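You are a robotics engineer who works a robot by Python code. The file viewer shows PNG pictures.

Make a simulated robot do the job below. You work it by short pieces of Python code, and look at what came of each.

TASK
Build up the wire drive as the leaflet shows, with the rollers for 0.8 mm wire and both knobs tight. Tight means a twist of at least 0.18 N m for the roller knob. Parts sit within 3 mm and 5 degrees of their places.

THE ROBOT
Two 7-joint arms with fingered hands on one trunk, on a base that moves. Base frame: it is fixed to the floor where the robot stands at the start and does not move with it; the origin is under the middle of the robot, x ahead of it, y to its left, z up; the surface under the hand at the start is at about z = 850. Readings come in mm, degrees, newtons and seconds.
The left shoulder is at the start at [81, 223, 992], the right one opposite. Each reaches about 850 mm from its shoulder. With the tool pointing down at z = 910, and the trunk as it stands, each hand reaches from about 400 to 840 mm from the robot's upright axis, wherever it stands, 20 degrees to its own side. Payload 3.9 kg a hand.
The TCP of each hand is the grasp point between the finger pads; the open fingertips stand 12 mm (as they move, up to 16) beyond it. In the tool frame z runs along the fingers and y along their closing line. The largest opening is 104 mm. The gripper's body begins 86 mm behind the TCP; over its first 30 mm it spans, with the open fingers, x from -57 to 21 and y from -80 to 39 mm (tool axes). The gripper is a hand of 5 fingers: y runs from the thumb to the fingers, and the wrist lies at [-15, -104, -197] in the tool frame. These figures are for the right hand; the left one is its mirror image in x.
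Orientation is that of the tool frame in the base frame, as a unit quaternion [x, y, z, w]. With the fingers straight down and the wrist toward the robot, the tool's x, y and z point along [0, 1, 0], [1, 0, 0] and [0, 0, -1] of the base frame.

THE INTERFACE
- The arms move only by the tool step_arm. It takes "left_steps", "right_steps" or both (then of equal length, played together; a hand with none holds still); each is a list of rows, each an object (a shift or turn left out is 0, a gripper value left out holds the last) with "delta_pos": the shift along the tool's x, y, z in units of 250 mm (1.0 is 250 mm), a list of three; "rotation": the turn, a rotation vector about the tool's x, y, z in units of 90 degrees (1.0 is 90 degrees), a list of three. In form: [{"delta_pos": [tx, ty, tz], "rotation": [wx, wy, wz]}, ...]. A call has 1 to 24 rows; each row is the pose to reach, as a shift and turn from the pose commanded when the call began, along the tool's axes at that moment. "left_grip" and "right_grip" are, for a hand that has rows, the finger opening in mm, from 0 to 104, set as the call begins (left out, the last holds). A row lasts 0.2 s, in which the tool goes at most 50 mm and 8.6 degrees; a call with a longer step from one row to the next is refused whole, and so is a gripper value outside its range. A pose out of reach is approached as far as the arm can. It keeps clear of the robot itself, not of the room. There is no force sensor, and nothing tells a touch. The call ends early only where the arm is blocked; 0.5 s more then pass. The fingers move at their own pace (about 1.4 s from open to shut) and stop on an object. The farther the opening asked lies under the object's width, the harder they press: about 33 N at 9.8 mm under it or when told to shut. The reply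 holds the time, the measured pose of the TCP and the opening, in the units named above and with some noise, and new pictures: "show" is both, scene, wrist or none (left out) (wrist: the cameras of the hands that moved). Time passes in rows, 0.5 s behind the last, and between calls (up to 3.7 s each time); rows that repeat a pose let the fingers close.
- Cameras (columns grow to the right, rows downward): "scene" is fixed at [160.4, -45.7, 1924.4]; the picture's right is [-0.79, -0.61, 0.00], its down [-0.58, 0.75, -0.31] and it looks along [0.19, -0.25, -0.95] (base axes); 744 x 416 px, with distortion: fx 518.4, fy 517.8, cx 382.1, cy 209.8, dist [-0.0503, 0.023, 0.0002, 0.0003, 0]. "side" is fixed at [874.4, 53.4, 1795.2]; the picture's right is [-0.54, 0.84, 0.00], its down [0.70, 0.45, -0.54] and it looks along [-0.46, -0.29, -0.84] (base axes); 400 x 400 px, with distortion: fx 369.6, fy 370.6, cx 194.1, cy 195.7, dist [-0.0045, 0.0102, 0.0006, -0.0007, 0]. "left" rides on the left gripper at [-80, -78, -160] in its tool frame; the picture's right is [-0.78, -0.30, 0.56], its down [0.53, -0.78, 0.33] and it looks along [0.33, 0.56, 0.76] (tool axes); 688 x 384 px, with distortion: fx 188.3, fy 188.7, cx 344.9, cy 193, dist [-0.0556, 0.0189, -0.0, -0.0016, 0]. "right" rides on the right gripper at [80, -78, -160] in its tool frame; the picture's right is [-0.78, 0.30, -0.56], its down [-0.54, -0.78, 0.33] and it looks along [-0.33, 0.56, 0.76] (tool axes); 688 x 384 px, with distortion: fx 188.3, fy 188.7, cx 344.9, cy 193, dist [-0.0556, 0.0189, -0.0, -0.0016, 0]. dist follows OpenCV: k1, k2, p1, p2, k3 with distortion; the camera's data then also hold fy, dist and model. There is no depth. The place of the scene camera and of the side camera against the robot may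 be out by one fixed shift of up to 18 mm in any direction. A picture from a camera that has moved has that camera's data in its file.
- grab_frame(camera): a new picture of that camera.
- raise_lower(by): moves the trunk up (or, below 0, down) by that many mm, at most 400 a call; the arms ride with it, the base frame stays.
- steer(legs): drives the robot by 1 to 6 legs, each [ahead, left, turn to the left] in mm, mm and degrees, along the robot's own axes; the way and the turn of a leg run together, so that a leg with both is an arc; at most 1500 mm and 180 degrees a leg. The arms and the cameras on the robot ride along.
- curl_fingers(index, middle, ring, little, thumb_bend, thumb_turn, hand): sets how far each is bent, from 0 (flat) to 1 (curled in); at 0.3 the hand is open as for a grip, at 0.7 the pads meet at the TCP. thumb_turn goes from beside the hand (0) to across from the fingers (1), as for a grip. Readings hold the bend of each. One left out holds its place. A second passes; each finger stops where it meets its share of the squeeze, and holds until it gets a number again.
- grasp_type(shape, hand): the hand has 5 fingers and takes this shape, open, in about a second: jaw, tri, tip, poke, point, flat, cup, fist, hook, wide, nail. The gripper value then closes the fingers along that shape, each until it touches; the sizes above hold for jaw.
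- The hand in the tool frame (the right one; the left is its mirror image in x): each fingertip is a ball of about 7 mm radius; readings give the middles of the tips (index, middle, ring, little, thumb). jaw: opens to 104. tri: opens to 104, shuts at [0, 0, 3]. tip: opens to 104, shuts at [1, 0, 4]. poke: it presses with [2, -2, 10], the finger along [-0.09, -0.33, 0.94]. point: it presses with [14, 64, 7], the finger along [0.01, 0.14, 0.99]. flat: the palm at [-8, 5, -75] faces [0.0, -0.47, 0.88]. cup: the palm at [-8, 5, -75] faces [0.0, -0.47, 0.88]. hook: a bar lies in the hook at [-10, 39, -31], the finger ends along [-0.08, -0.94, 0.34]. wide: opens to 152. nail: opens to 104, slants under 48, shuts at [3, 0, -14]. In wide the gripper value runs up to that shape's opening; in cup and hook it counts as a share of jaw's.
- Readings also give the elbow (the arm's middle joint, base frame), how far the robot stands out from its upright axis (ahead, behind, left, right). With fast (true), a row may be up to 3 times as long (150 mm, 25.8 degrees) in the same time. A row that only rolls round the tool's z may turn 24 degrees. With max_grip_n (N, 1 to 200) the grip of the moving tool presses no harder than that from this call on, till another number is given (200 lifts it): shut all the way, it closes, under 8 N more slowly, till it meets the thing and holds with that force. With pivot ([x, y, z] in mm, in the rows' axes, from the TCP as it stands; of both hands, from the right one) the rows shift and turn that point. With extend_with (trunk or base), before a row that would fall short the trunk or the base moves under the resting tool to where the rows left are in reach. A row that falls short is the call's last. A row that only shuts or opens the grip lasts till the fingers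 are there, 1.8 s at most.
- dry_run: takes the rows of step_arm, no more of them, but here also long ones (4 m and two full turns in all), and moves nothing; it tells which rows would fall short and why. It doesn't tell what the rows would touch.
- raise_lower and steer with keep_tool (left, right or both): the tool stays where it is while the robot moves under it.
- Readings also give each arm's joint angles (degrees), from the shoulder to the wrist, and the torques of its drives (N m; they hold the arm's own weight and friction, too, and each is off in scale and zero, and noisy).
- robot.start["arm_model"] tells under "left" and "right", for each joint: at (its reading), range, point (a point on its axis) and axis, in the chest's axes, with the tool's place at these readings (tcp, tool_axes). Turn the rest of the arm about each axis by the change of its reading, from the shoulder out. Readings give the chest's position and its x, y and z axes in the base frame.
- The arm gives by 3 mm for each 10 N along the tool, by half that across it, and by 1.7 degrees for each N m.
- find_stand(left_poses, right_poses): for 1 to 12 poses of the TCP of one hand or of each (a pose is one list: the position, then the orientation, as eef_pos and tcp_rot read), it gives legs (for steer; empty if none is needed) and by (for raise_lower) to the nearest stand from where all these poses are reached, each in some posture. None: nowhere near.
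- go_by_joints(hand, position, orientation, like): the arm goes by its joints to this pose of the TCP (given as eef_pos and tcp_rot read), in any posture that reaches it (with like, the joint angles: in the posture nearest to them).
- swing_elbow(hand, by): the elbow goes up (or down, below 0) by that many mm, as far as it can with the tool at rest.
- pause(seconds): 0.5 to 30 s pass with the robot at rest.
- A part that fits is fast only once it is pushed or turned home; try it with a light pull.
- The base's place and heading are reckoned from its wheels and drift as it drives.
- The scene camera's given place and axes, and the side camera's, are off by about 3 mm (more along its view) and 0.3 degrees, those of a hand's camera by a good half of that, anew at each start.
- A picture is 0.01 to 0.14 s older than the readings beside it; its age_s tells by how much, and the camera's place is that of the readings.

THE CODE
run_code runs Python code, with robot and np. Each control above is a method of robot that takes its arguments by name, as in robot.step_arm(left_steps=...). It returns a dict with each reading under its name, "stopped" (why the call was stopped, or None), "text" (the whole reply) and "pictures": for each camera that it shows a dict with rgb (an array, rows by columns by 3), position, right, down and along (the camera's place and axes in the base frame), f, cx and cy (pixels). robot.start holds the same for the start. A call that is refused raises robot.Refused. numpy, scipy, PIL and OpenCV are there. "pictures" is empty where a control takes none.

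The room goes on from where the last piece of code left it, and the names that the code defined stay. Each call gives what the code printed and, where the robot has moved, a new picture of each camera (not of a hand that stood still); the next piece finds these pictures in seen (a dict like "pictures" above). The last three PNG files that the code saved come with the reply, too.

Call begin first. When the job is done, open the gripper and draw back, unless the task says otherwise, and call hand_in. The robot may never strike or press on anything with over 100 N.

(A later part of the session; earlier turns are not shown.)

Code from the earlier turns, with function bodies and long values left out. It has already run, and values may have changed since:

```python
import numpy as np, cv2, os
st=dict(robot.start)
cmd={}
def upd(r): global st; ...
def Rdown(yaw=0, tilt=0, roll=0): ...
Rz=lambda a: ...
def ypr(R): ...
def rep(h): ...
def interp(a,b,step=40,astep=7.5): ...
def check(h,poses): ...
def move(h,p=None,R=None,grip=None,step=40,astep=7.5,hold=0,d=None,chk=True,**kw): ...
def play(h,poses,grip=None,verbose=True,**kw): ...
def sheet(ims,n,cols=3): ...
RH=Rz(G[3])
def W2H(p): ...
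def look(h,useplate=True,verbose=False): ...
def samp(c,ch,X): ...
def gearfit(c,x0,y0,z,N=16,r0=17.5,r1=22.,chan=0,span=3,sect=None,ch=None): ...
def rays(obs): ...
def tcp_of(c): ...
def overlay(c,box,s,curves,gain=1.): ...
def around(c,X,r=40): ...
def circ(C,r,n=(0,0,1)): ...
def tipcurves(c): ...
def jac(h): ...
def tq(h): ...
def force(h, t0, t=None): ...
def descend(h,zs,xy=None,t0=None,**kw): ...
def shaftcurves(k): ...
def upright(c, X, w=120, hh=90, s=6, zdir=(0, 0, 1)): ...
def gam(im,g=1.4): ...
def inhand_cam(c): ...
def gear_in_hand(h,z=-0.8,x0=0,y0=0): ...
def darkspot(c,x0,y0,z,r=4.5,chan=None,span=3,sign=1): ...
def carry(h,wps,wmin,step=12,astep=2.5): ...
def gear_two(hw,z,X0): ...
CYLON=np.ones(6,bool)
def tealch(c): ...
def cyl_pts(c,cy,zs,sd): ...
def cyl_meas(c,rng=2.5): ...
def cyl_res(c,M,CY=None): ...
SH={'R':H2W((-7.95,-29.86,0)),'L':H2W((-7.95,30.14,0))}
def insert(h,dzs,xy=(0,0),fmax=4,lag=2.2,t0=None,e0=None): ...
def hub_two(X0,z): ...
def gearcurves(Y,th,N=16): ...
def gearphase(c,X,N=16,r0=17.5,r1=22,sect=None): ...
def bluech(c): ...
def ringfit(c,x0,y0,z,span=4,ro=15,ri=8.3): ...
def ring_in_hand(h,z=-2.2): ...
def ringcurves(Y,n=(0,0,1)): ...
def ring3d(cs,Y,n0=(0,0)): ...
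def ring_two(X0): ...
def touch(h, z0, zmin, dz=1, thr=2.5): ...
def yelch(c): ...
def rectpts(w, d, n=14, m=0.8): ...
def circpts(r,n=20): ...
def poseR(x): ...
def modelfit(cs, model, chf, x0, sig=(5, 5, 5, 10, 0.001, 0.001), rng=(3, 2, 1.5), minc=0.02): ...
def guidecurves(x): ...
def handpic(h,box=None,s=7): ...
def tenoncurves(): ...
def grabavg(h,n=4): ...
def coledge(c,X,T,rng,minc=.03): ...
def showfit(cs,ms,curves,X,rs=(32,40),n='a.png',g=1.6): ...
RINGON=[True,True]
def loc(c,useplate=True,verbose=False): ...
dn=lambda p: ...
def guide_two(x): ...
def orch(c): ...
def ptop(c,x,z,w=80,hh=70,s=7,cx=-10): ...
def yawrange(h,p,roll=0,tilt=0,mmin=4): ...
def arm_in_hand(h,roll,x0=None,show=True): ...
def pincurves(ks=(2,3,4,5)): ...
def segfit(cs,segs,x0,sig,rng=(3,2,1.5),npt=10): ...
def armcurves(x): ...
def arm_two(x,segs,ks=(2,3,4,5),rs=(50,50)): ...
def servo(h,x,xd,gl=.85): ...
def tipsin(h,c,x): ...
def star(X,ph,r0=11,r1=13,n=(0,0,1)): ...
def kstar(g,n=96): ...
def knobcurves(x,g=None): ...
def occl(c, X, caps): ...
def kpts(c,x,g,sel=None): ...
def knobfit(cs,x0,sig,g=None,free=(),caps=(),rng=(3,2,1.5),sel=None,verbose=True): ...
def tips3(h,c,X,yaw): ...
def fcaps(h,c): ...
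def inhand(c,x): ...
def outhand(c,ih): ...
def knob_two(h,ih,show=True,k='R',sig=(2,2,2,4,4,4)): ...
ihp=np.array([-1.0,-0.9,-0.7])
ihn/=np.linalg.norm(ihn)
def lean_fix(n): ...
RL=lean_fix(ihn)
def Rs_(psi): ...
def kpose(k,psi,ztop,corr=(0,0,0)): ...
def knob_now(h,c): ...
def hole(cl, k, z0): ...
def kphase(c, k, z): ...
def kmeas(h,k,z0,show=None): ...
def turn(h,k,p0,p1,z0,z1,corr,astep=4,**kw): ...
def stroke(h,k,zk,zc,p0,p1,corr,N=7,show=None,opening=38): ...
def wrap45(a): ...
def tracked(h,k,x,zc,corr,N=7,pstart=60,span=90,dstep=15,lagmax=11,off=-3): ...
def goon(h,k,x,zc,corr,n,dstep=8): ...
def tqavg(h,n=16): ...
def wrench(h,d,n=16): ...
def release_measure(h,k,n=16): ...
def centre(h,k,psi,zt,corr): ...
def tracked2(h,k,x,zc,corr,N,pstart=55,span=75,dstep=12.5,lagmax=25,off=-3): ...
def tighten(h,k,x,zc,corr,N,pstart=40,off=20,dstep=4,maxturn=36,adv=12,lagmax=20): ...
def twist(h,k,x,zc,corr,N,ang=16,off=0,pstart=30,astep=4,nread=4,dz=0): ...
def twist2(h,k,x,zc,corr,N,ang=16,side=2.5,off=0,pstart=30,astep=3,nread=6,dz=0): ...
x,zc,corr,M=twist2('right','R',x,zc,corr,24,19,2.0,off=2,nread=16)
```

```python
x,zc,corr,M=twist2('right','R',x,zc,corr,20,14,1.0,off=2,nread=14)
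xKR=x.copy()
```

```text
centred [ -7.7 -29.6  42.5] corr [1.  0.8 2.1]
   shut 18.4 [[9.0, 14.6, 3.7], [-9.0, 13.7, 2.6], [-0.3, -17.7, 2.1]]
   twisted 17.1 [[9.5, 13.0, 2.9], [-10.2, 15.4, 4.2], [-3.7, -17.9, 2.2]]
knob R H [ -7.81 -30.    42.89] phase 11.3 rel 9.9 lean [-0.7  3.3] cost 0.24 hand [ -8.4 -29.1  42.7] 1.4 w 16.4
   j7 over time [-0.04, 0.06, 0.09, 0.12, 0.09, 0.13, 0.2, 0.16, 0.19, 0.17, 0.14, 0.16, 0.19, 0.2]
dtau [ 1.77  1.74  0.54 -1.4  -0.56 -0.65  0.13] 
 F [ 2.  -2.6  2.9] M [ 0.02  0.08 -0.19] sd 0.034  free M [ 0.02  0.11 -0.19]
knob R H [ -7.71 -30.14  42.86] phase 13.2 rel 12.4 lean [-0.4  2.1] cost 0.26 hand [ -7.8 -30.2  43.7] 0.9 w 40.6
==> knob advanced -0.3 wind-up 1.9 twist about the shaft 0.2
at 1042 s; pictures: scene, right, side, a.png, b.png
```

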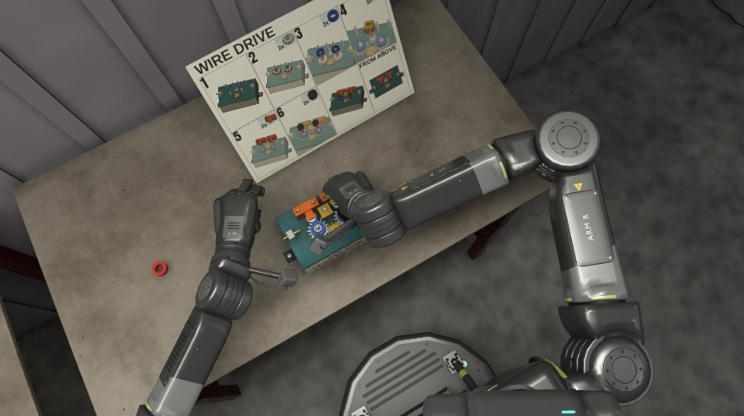

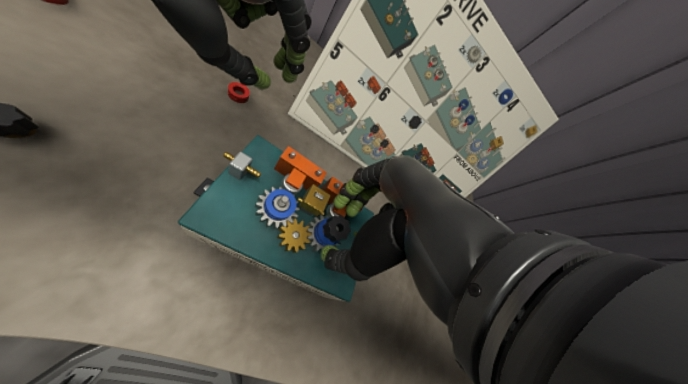

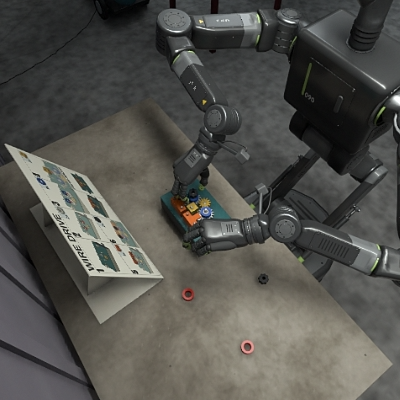

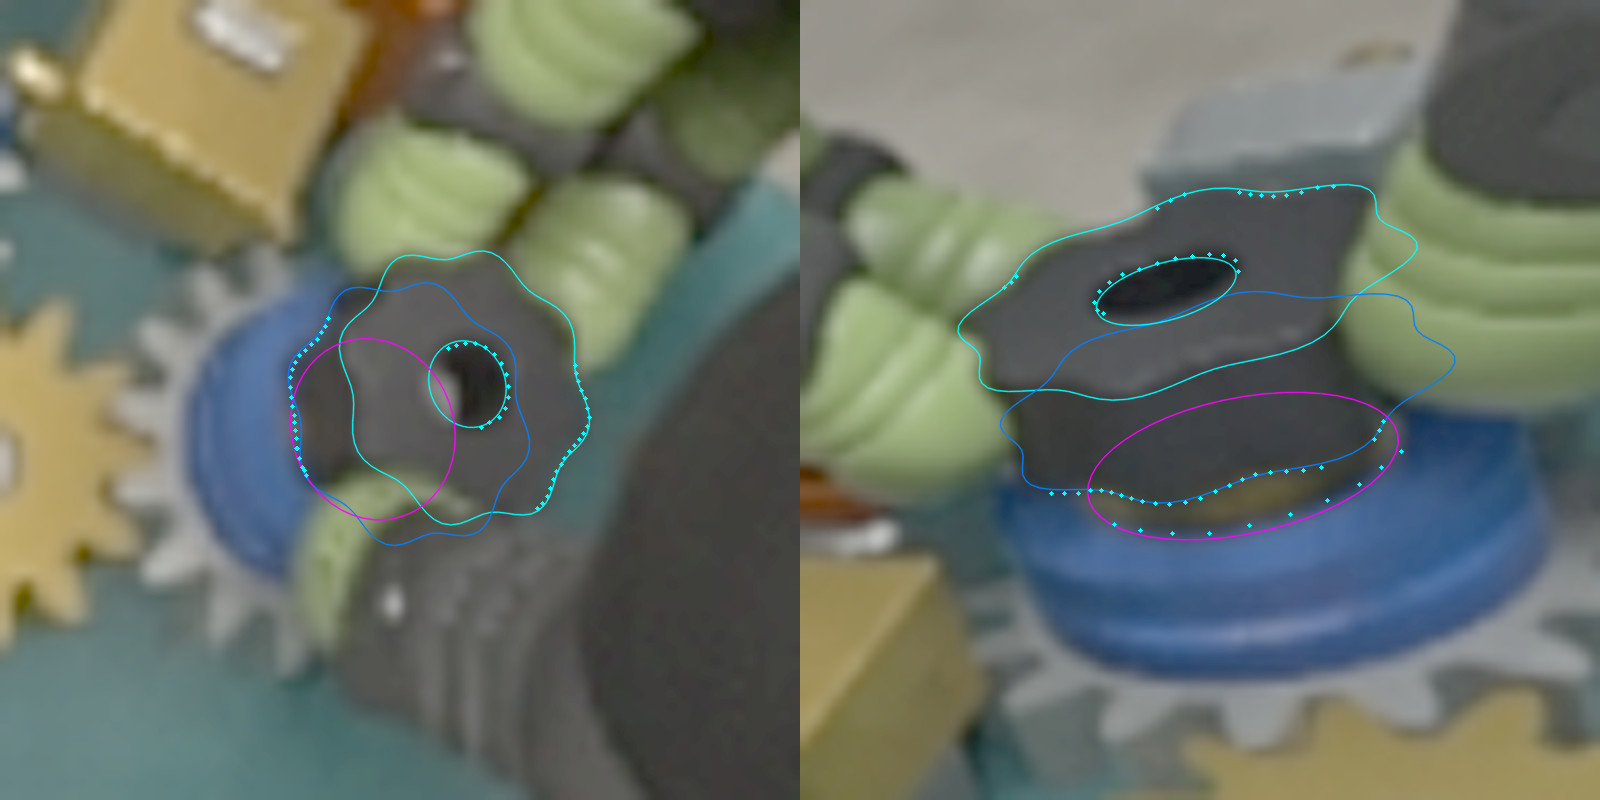

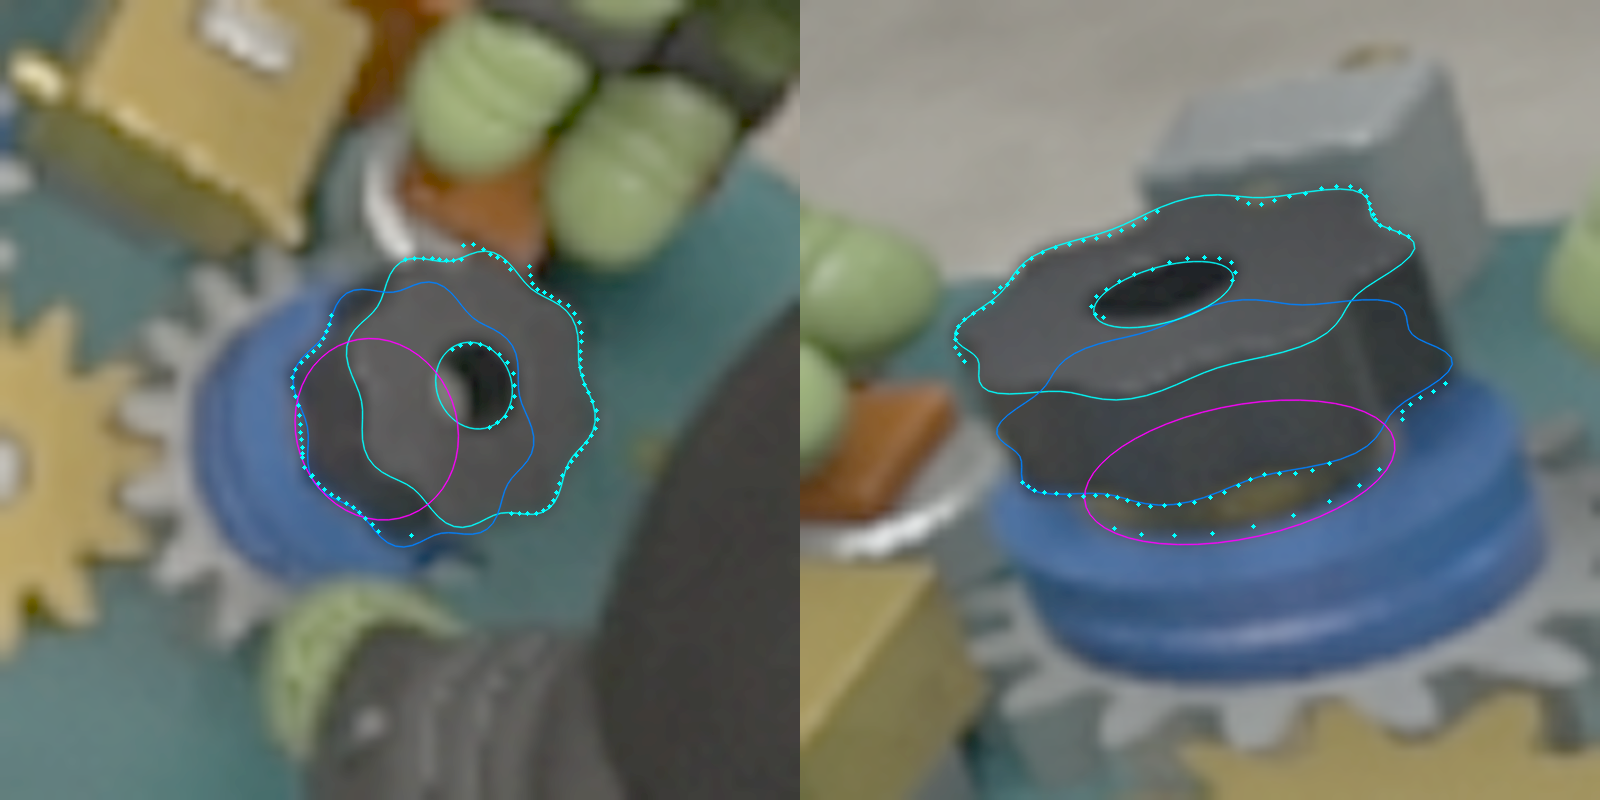

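```python
CYLON[1]=False;RINGON[1]=False
move('right',d=(0,0,55),step=12)
move('right',(560,-110,1005),Rdown(25,20))
move('right',(575,-115,978),Rdown(30,35),grip=10,step=20)
move('left',(530,190,1000),Rdown(-15,12))
KV=[]
for p_,R_ in [((453,250,915),Rdown(-10,0,0)),((475,265,905),Rdown(-10,25,0)),((453,250,900),Rdown(30,0,0))]:
    move('left',p_,R_,grip=46,step=25)
    KV.append(loc(grabavg('left',3),True,True))
ob=[(c,darkspot(c,453,250,869.3,r=4.2,span=6)[0]) for c in KV];Y,e=rays(ob);print(Y,e)
best=min((knobfit(KV,np.r_[ob[0][1][:2],869.3,ph,0,0],(2,2,1,20,.01,.01),verbose=False) for ph in (0,11,22,34)),key=lambda r:r[3])
xk,ms,g,_=knobfit(KV,best[0],(2,2,1,20,.01,.01))
showfit(KV[:2],ms[:2],knobcurves(xk),xk[:3]-[0,0,7],(24,24),g=2)
```

```text
right t 1043.4 pos [ 483.43  -26.29 1005.2 ] ytr [ 0.95 -0.11  1.88] err [-1.36  0.65 -2.08] [0.37 0.11 0.03] w 40.6 q [105.  27. -96. 111.  63. -81.  87.] stop None
right t 1045.1 pos [ 559.7  -112.39 1004.4 ] ytr [24.98 19.97  0.27] err [-0.3  -2.39 -0.6 ] [ 0.23  0.14 -0.02] w 40.6 q [  99.   50. -100.  112.   45.  -43.   60.] stop None
right t 1046.2 pos [ 574.73 -115.3   975.8 ] ytr [29.99 35.1   0.38] err [-0.27 -0.3  -2.2 ] [ 0.37  0.1  -0.01] w 11.7 q [ 81.  54. -91. 111.  14. -29.  73.] stop None
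left t 1047.5 pos [ 531.33  187.91 1001.5 ] ytr [-14.79  12.38  -0.13] err [ 1.33 -2.09  1.5 ] [-0.22 -0.33  0.21] w 9.0 q [  72.   52.  -63.  115. -131.   68. -134.] stop None
left t 1049.2 pos [452.98 247.43 914.8 ] ytr [-10.06   0.26  -0.01] err [-0.02 -2.57 -0.2 ] [-0.05 -0.25 -0.06] w 42.5 q [  63.   64.  -66.  123. -129.   69. -131.] stop None
loc left (107, 4, 1) [-0.44  0.52 -0.52 -0.01  0.03 -0.02] sd [0.26 0.26 0.34] pts [[-0.02, -0.13]] pinion None
left t 1051.1 pos [474.49 264.57 906.2 ] ytr [-9.98 25.39 -0.14] err [-0.51 -0.43  1.2 ] [-0.21 -0.36  0.02] w 42.5 q [  19.   64.  -32.  127. -163.   48. -127.] stop None
loc left (92, 2, 1) [-0.16 -1.1  -1.1  -0.07  0.03 -0.03] sd [0.31 0.35 0.47] pts [[0.07, 0.0]] pinion None
left t 1053.4 pos [452.9  248.69 900.4 ] ytr [30.    0.25  0.06] err [-0.1  -1.31  0.4 ] [ 0.18 -0.18  0.  ] w 42.5 q [  44.   43.  -44.  123. -155.  108. -105.] stop None
loc left (68, 0, 0) [-0.23  0.05 -0.27  0.    0.01  0.01] sd [0.6  0.27 0.7 ] pts [] pinion None
[451.45 251.29 868.2 ] [0.46 0.5  0.05]
knob W [451.65 251.27 867.29] H [-36.72 249.4  -40.91] ph -6.9 lean [-0. -0.] {} n [105, 111, 106] med 0.2 sd [0.09 0.08 0.14 0.68 0.01 0.01]
at 1053 s; pictures: scene, right, left, side, a.png
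```

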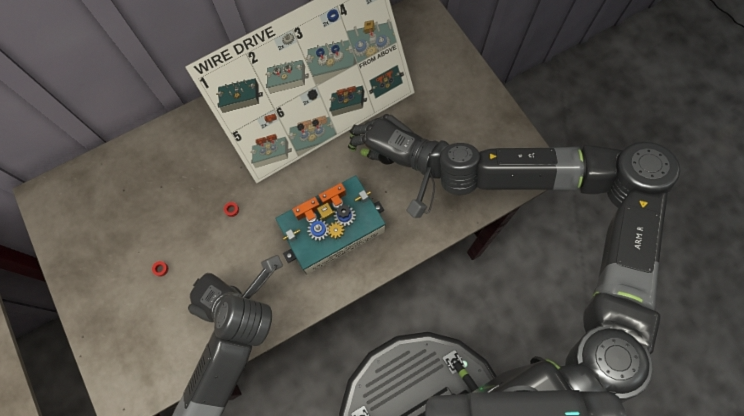

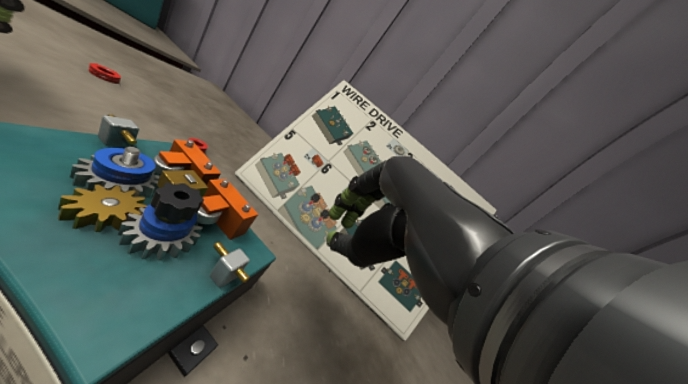

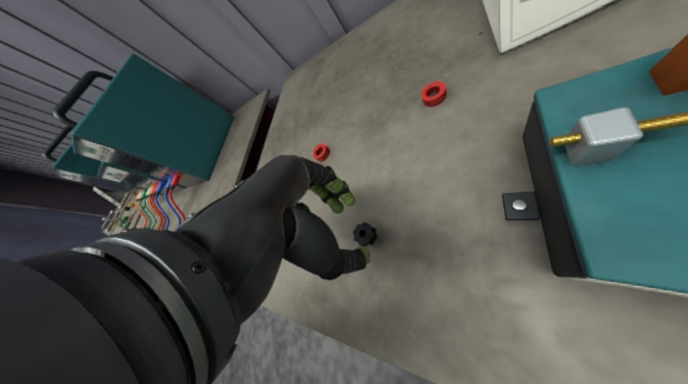

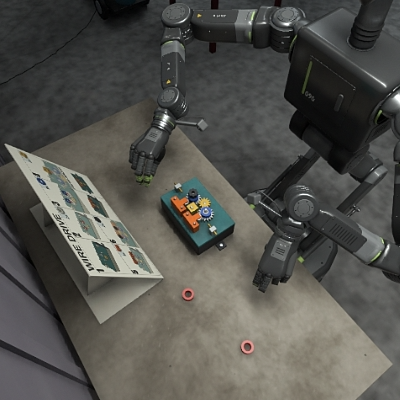

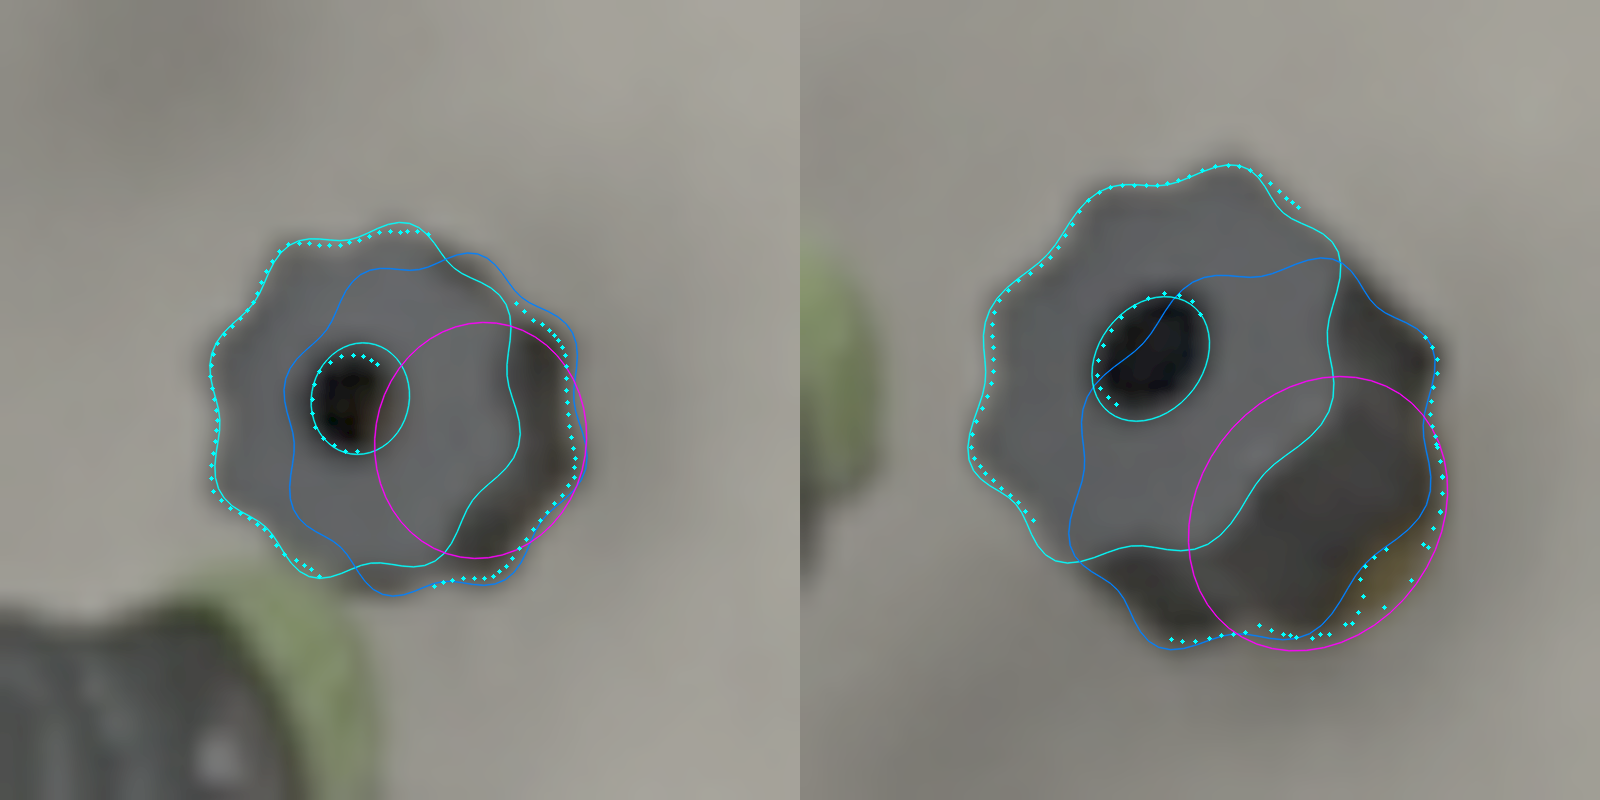

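```python
yk=-7.
move('left',(451,251.3,905),Rdown(yk),grip=42,step=15)
print(st['left_elbow']);r=upd(robot.swing_elbow(hand='left',by=90));rep('left');print(st['left_elbow'])
xk=np.r_[xk[:2],868.8,xk[3],0,0]
move('left',(451,251.5,884),step=8)
c=loc(grabavg('left',2),True,True)
xk2,ms,_,_=knobfit([c],xk,(3,3,.01,5,.01,.01),caps=fcaps('left',c))
print(tips3('left',c,xk2[:3],yk))
p,R=tcp_of(c);d=xk2[:3]+Rz(yk).apply([0.3,0,0])-p;d[2]=867.6-p[2];print(d)
move('left',d=d,step=5)
c=loc(grabavg('left',2),True,True)
xk2,ms,_,_=knobfit([c],xk2,(3,3,.01,5,.01,.01),caps=fcaps('left',c))
print(tips3('left',c,xk2[:3],yk))
showfit([c],ms,knobcurves(xk2)+tipcurves(c),xk2[:3]-[0,0,7],(40,),g=2)
```

```text
left t 1054.9 pos [452.22 252.19 905.8 ] ytr [-6.78  0.3  -0.17] err [1.22 0.89 0.8 ] [-0.21 -0.27  0.23] w 41.4 q [  44.   59.  -45.  123. -135.   77. -134.] stop None
[311.6, 360.6, 1038.3]
left t 1056.4 pos [451.42 251.76 904.4 ] ytr [-6.52  0.39 -0.23] err [ 0.42  0.46 -0.6 ] [-0.28 -0.36  0.48] w 41.4 q [  77.   66.  -84.  123. -131.   64. -122.] stop None
[332.7, 372.5, 1125.1]
left t 1057.5 pos [449.83 251.43 885.5 ] ytr [-6.52  0.39 -0.23] err [-1.17 -0.07  1.5 ] [-0.28 -0.36  0.48] w 41.4 q [  74.   66.  -85.  122. -135.   62. -120.] stop None
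loc left (94, 0, 0) [ 0.2  -0.96 -1.99  0.   -0.   -0.09] sd [0.27 0.33 0.42] pts [] pinion None
knob W [450.63 250.03 868.8 ] H [-37.76 248.16 -39.4 ] ph -6.7 lean [-0. -0.] {} n [108] med 0.22 sd [0.1  0.1  0.01 1.17 0.01 0.01]
[[ 27.6  -7.6  11.3]
 [ 28.5   9.6  11.7]
 [-29.2   0.6  11.5]]
[ -0.13  -0.46 -15.91]
left t 1059.2 pos [450.63 251.33 868.7 ] ytr [-6.62  0.45 -0.13] err [-0.24  0.29  0.61] [-0.19 -0.43  0.38] w 41.4 q [  72.   65.  -86.  122. -137.   61. -119.] stop None
loc left (89, 0, 0) [-0.55 -0.82 -1.38  0.    0.03 -0.02] sd [0.22 0.3  0.42] pts [] pinion None
knob W [450.49 249.85 868.8 ] H [-37.9  247.98 -39.4 ] ph -6.9 lean [-0. -0.] {} n [110] med 0.19 sd [0.08 0.09 0.01 1.01 0.01 0.01]
[[ 27.8  -8.9  -4.8]
 [ 28.8   8.3  -4.4]
 [-28.9  -0.8  -4.5]]
at 1059 s; pictures: scene, left, side, a.png
```

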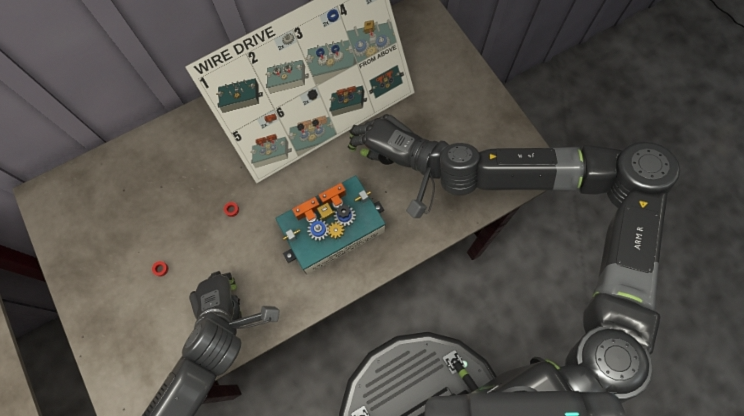

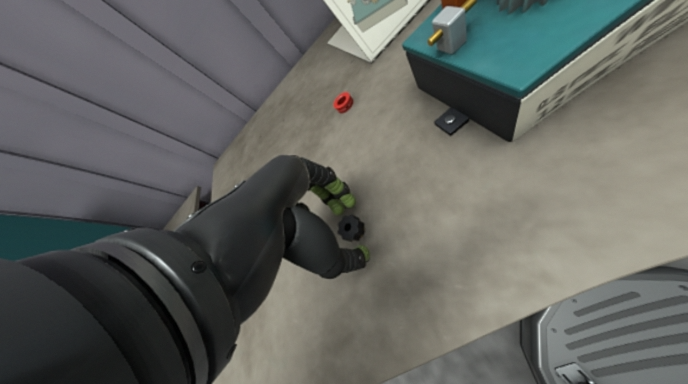

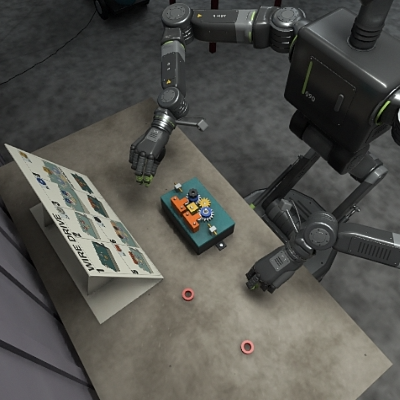

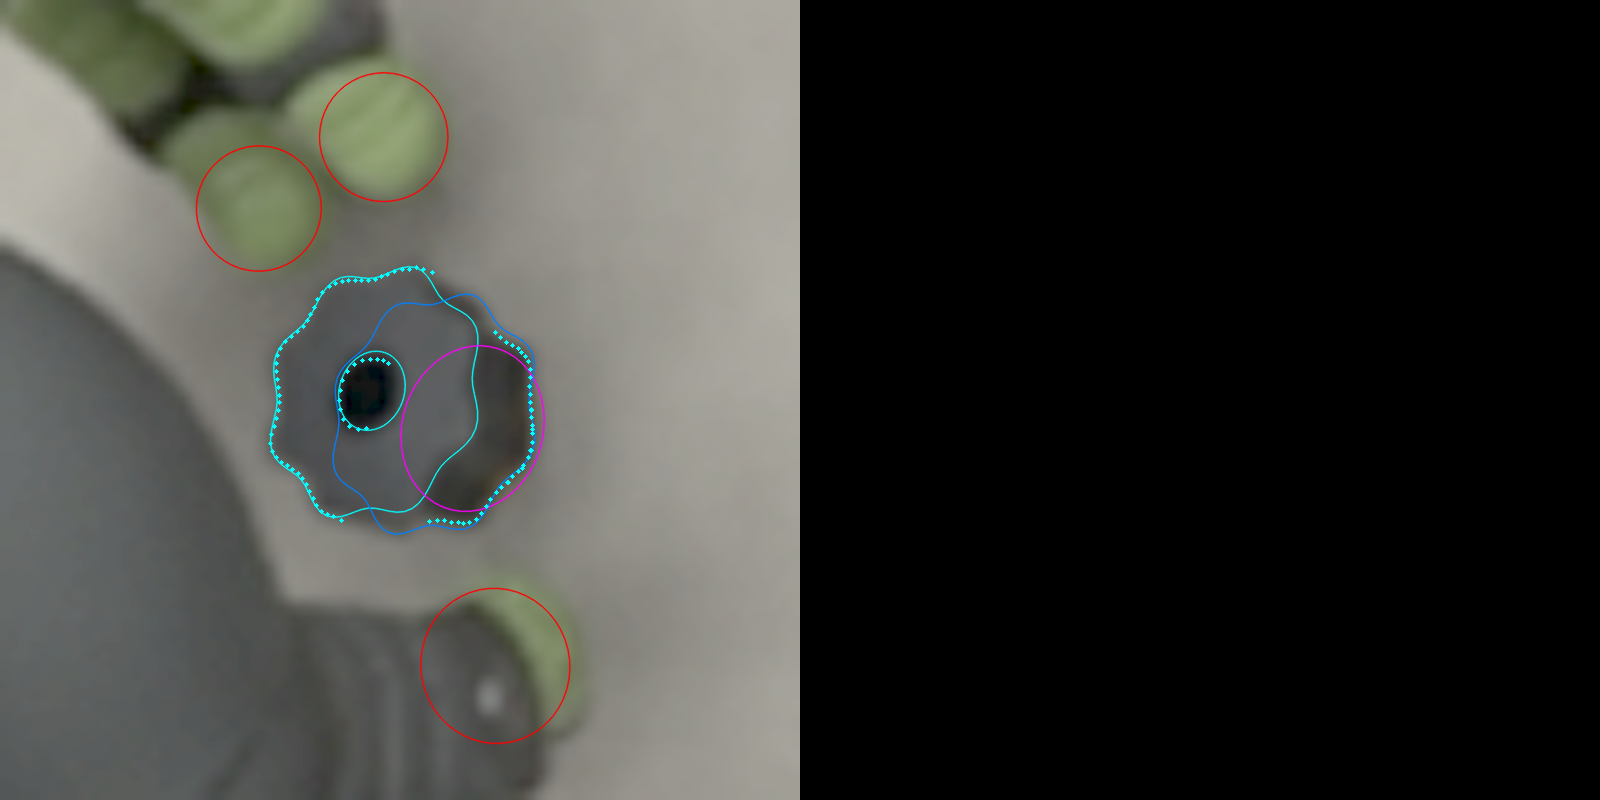

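```python
move('left',d=(0,0.3,-1.2),step=3)
move('left',grip=0,hold=10,max_grip_n=7)
upd(robot.pause(seconds=2))
c=loc(grabavg('left',2))
xk2,ms,_,_=knobfit([c],xk2,(3,3,.01,5,.01,.01),caps=fcaps('left',c));print(tips3('left',c,xk2[:3],yk))
move('left',d=(0,0,5),step=1.7,hold=3)
upd(robot.pause(seconds=3))
c2=loc(grabavg('left',2))
xk3,ms2,_,_=knobfit([c2],xk2+[0,0,5,0,0,0],(3,3,.01,5,3,3),caps=fcaps('left',c2));print(tips3('left',c2,xk3[:3],yk),st['left_width'])
box=around(c,xk2[:3]-[0,0,5],36)
sheet([overlay(c,box,10,knobcurves(xk2)+tipcurves(c),2),overlay(c2,box,10,knobcurves(xk3),2)],'a.png',2)
```

```text
left t 1059.5 pos [450.63 251.33 868.8 ] ytr [-6.62  0.45 -0.13] err [-0.24 -0.01  1.91] [-0.19 -0.43  0.38] w 41.4 q [  72.   65.  -86.  122. -137.   61. -119.] stop None
left t 1062.5 pos [451.33 251.72 869.7 ] ytr [-6.62  0.45 -0.13] err [0.46 0.38 2.81] [-0.19 -0.43  0.38] w 15.6 q [  72.   65.  -86.  122. -137.   60. -119.] stop None
knob W [450.3  250.25 868.8 ] H [-38.08 248.39 -39.4 ] ph -5.0 lean [-0. -0.] {} n [69] med 0.19 sd [0.13 0.12 0.01 1.48 0.01 0.01]
[[ 15.2  -8.3  -5.4]
 [ 17.8   7.8  -5.3]
 [-17.2  -1.8  -5.9]]
left t 1065.8 pos [451.49 250.27 872.  ] ytr [-6.62  0.45 -0.13] err [ 0.62 -1.06  0.11] [-0.19 -0.43  0.38] w 15.3 q [  72.   65.  -85.  122. -137.   61. -119.] stop None
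knob W [450.85 250.69 873.8 ] H [-37.52 248.82 -34.4 ] ph -8.5 lean [0.49 3.25] {} n [66] med 0.19 sd [0.23 0.17 0.01 1.79 1.86 1.74]
[[ 15.1  -8.8  -5.2]
 [ 17.7   7.3  -5.2]
 [-16.9  -1.3  -5.7]] 15.3
at 1069 s; pictures: scene, left, side, a.png
```

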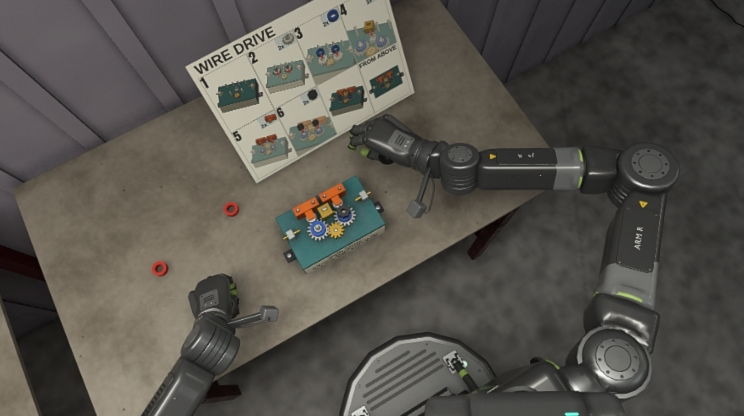

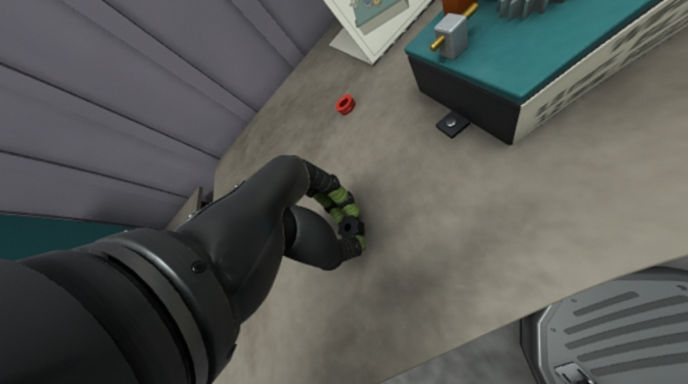

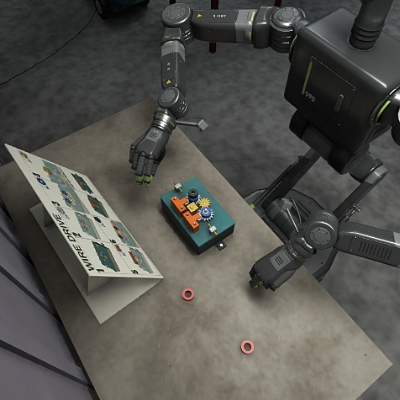

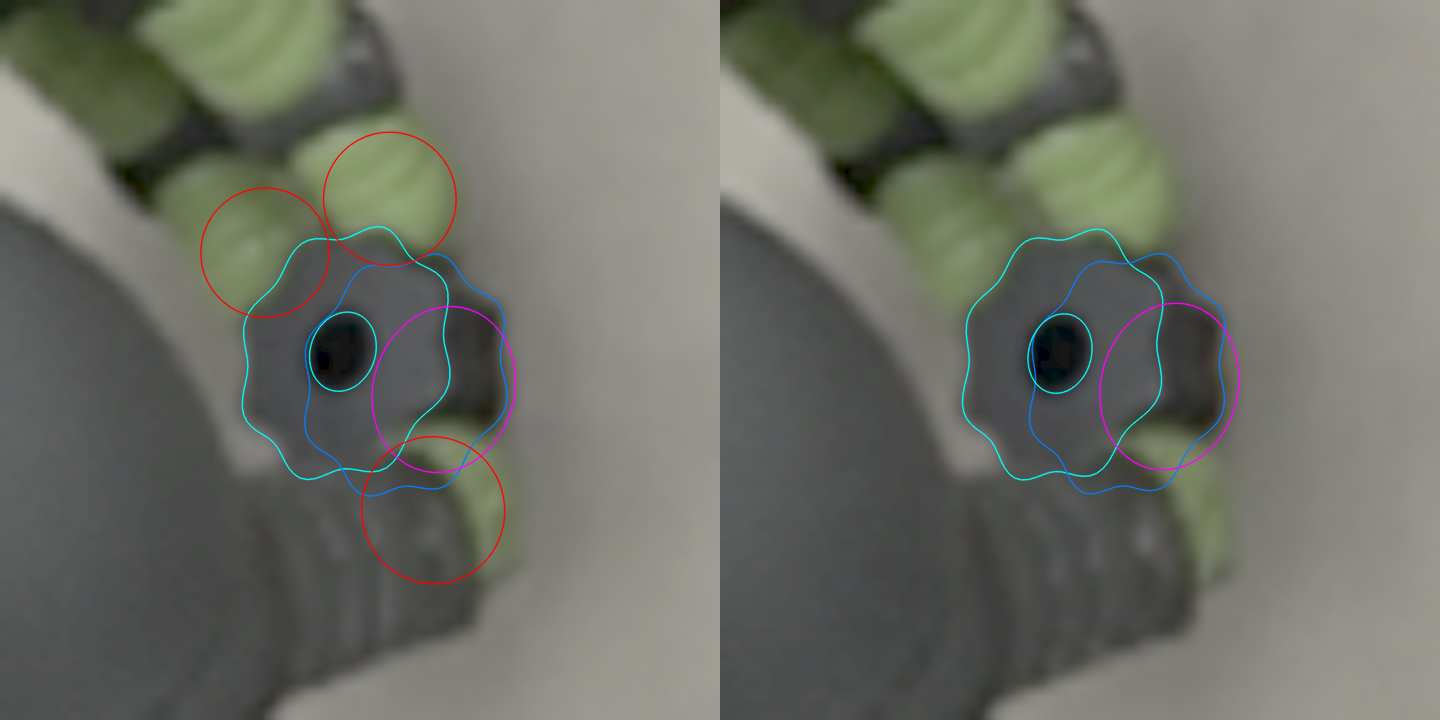

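```python
carry('left',[((450.9,251.3,985),Rdown(-7)),((SH['L'][0],SH['L'][1],985),Rdown(-20))],12,step=10)
move('left',d=(0,0,-12),step=5)
for y_ in (100,90,80,-40,-50,-60):
    ps=interp(cmd['left'],(np.r_[SH['L'][:2],952],Rdown(y_)),200,30)
    print(y_,check('left',ps))
cs=[loc(grabavg('left',3),True,True),loc(grabavg('right',3),True,True)]
p,R=tcp_of(cs[0]);x=np.r_[p+[0,0,1.5],-21,0,0];caps=fcaps('left',cs[0])
x,ms,_,_=knobfit(cs,x,(3,3,3,5,5,5),caps=caps)
ih=inhand(cs[0],x);IH=[]
x,i_,cs=knob_two('left',ih,'a.png','L');IH.append(i_)
move('left',R=Rdown(10),astep=3)
x,i_,cs=knob_two('left',ih,'b.png','L');IH.append(i_)
```

```text
left t 1071.6 pos [450.91 251.44 986.4 ] ytr [-6.62  0.41  0.02] err [0.01 0.14 1.4 ] [-0.03 -0.41  0.38] w 15.3 q [  87.   66.  -79.  125. -118.   72. -126.] stop None
left t 1076.9 pos [482.37  33.48 985.8 ] ytr [-19.8    0.05   0.1 ] err [0.11 1.21 0.8 ] [ 0.08 -0.08  0.2 ] w 15.4 q [  89.   30.  -82.  110. -123.   78. -118.] stop None
left t 1077.9 pos [483.1   32.48 971.8 ] ytr [-19.8    0.05   0.1 ] err [ 0.84  0.22 -1.2 ] [ 0.08 -0.08  0.2 ] w 15.4 q [  88.   30.  -83.  110. -125.   77. -118.] stop None
100 (True, 'every row is in reach')
90 (True, 'every row is in reach')
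80 (True, 'every row is in reach')
-40 (True, 'every row is in reach')
-50 (True, 'every row is in reach')
-60 (True, 'every row is in reach')
loc left (86, 0, 1) [ 0.71  0.43  0.83  0.05 -0.01 -0.04] sd [0.32 0.37 0.23] pts [[-0.0, -0.13]] pinion 0.1
loc right (49, 6, 2) [ 0.26 -0.23  0.61 -0.   -0.    0.21] sd [0.18 0.24 0.27] pts [[-0.08, -0.13], [0.09, -0.02]] pinion -0.1
knob W [483.98  33.86 972.26] H [-6.22 31.72 64.06] ph -18.2 lean [ 0.21 -1.61] {} n [54, 73] med 0.16 sd [0.12 0.12 0.1  1.05 0.66 0.45]
knob W [484.03  33.84 972.26] H [-6.17 31.7  64.06] ph -18.4 lean [ 0.36 -1.71] {} n [54, 72] med 0.16 sd [0.12 0.12 0.1  1.   0.68 0.44]
in hand [2.1  0.04 0.95] axis [-1.45  0.92] ph 1.4 tcp-cmd [ 1.02 -0.39  0.2 ] tips [[-7.7, 14.2, 4.0], [8.4, 16.9, 3.9], [0.0, -17.7, 4.3]]
left t 1080.5 pos [481.98  30.72 973.3 ] ytr [ 9.96 -0.    0.  ] err [-0.28 -1.54  0.3 ] [ 0.   -0.   -0.04] w 15.5 q [  89.   21.  -84.  108. -129.   98.  -88.] stop None
knob W [481.29  32.8  973.63] H [-8.91 30.68 65.43] ph 7.5 lean [-1.49 -0.02] {} n [57, 66] med 0.34 sd [0.14 0.17 0.14 1.4  0.9  0.58]
in hand [ 2.53 -0.2   0.74] axis [ 0.13 -1.5 ] ph -2.4 tcp-cmd [-0.33 -1.92  1.38] tips [[-7.7, 14.2, 4.0], [8.4, 16.9, 3.9], [-0.7, -19.2, 3.7]]
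at 1081 s; pictures: scene, left, side, a.png, b.png
```

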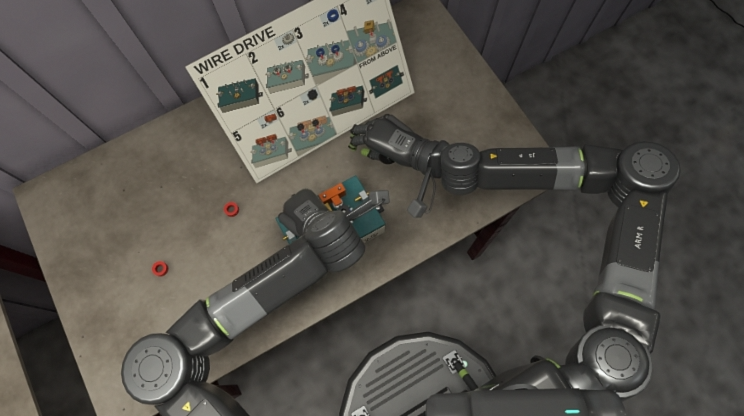

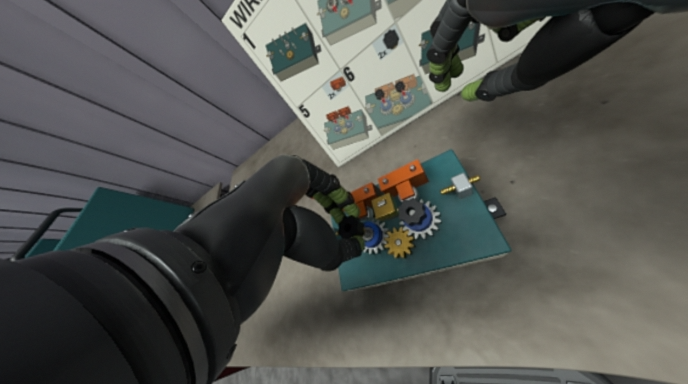

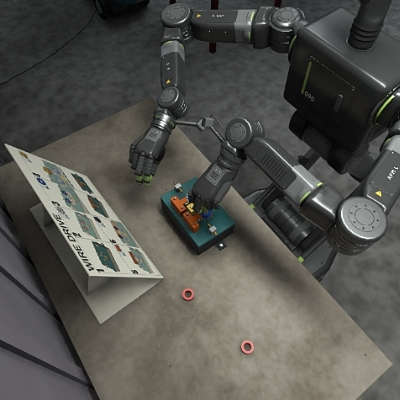

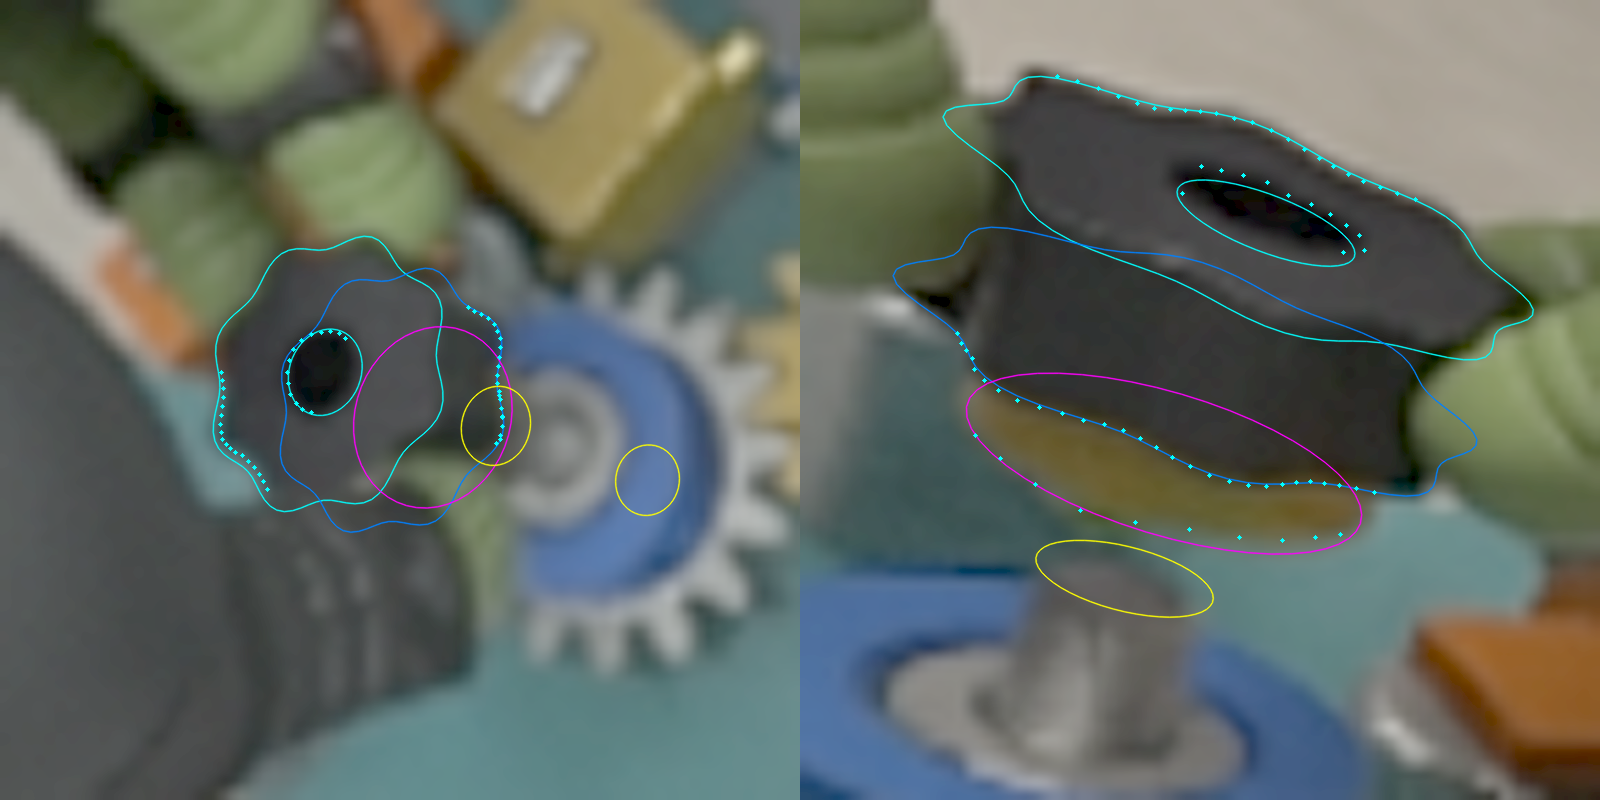

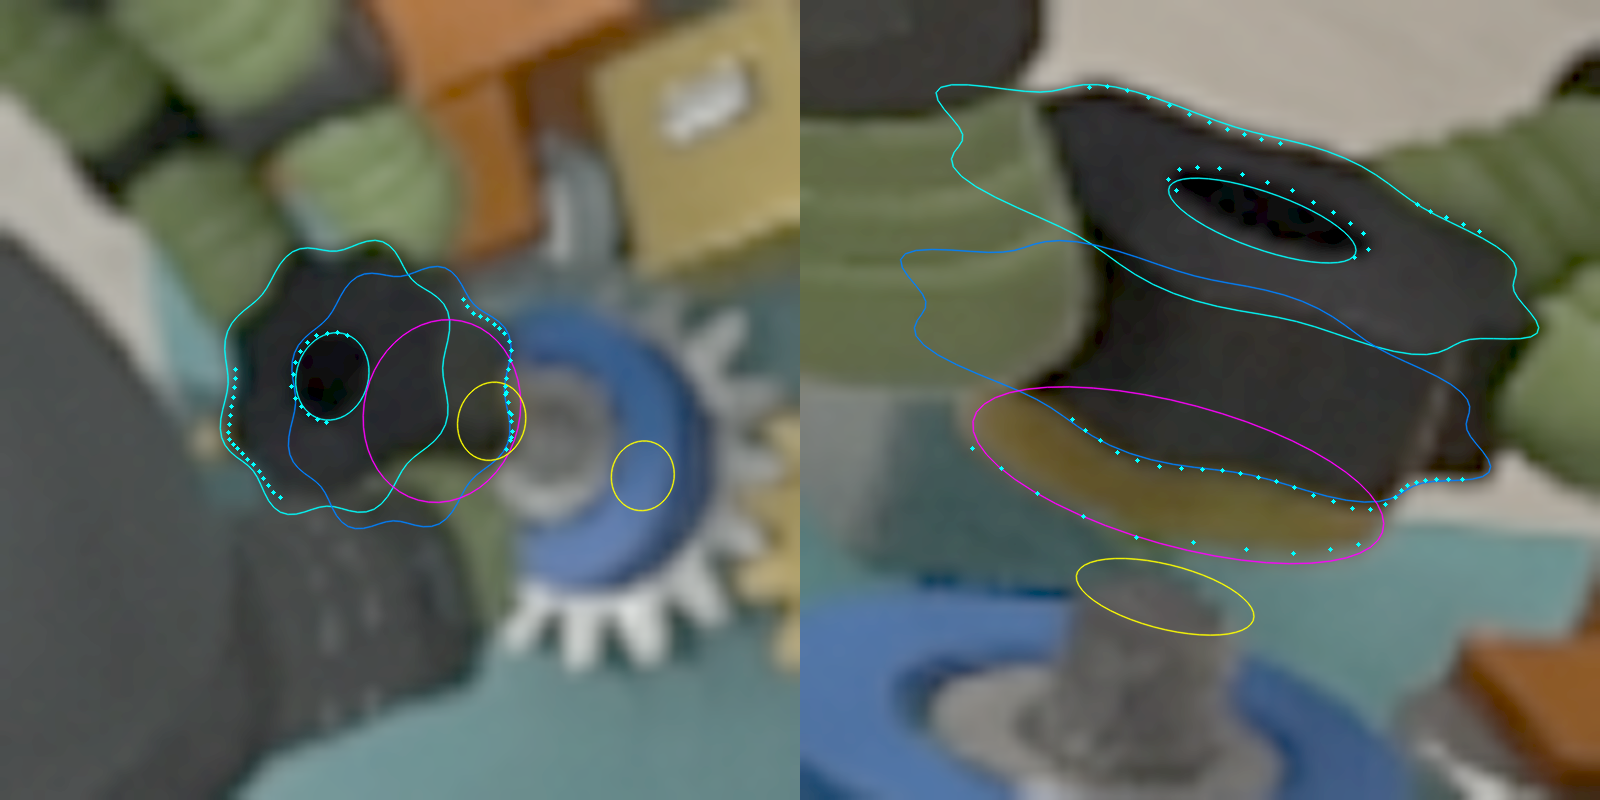

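```python
ihpR,ihnR,RLR=ihp.copy(),ihn.copy(),RL
ihp=np.array([2.2,-0.05,0.9]);ihn=np.array([0,0,-1.]);RL=lean_fix(ihn);ih=(ihp,IH[0][1])
corr=np.zeros(3)
move('left',*kpose('L',-20,58.5,corr),astep=3,step=3)
for i in range(2):
    x,i_,cs=knob_two('left',ih,'a.png','L',sig=(2,2,2,4,1,1))
    e=np.r_[W2H(SH['L'])[:2],58.5]-W2H(x[:3]);print('e',e)
    if np.abs(e[:2]).max()<.4:break
    corr=corr+RH.apply(e)*.9;move('left',*kpose('L',-20,58.5,corr),verbose=False)
print(corr)
x,i_,cs=knob_two('left',ih,'a.png','L',sig=(2,2,2,4,1,1))
```

```text
left t 1083.0 pos [481.84  30.02 968.  ] ytr [-19.69  -0.     0.  ] err [ 0.29 -0.16  0.4 ] [-0.    0.    0.31] w 15.5 q [  88.   29.  -84.  110. -125.   77. -117.] stop None
knob W [481.97  31.43 967.55] H [-8.25 29.31 59.35] ph -19.4 lean [ 0.87 -1.6 ] {} n [53, 72] med 0.24 sd [0.14 0.13 0.12 1.15 0.62 0.49]
in hand [ 2.22 -0.18  0.79] axis [-1.31  1.28] ph 0.3 tcp-cmd [-0.16 -0.9   0.74] tips [[-7.7, 14.2, 4.0], [8.4, 16.9, 3.9], [-0.2, -17.9, 4.1]]
e [ 0.3   0.83 -0.85]
knob W [482.54  31.75 967.68] H [-7.67 29.62 59.48] ph -19.8 lean [ 0.64 -1.42] {} n [54, 72] med 0.23 sd [0.14 0.13 0.12 1.21 0.65 0.47]
in hand [ 2.21 -0.29  0.72] axis [-1.19  1.08] ph -0.0 tcp-cmd [ 0.26 -1.36  1.57] tips [[-7.7, 14.2, 4.0], [8.4, 16.9, 3.9], [-0.2, -17.9, 4.1]]
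e [-0.28  0.52 -0.98]
[ 0.    1.22 -1.65]
knob W [482.44  32.87 966.38] H [-7.76 30.75 58.18] ph -18.9 lean [ 0.78 -1.54] {} n [54, 74] med 0.22 sd [0.13 0.14 0.12 1.03 0.58 0.44]
in hand [ 2.24 -0.14  0.77] axis [-1.24  1.29] ph 0.8 tcp-cmd [ 0.26 -0.68  1.2 ] tips [[-7.7, 14.2, 4.0], [8.4, 16.9, 3.9], [-0.2, -17.9, 4.1]]
at 1084 s; pictures: scene, left, side, a.png
```

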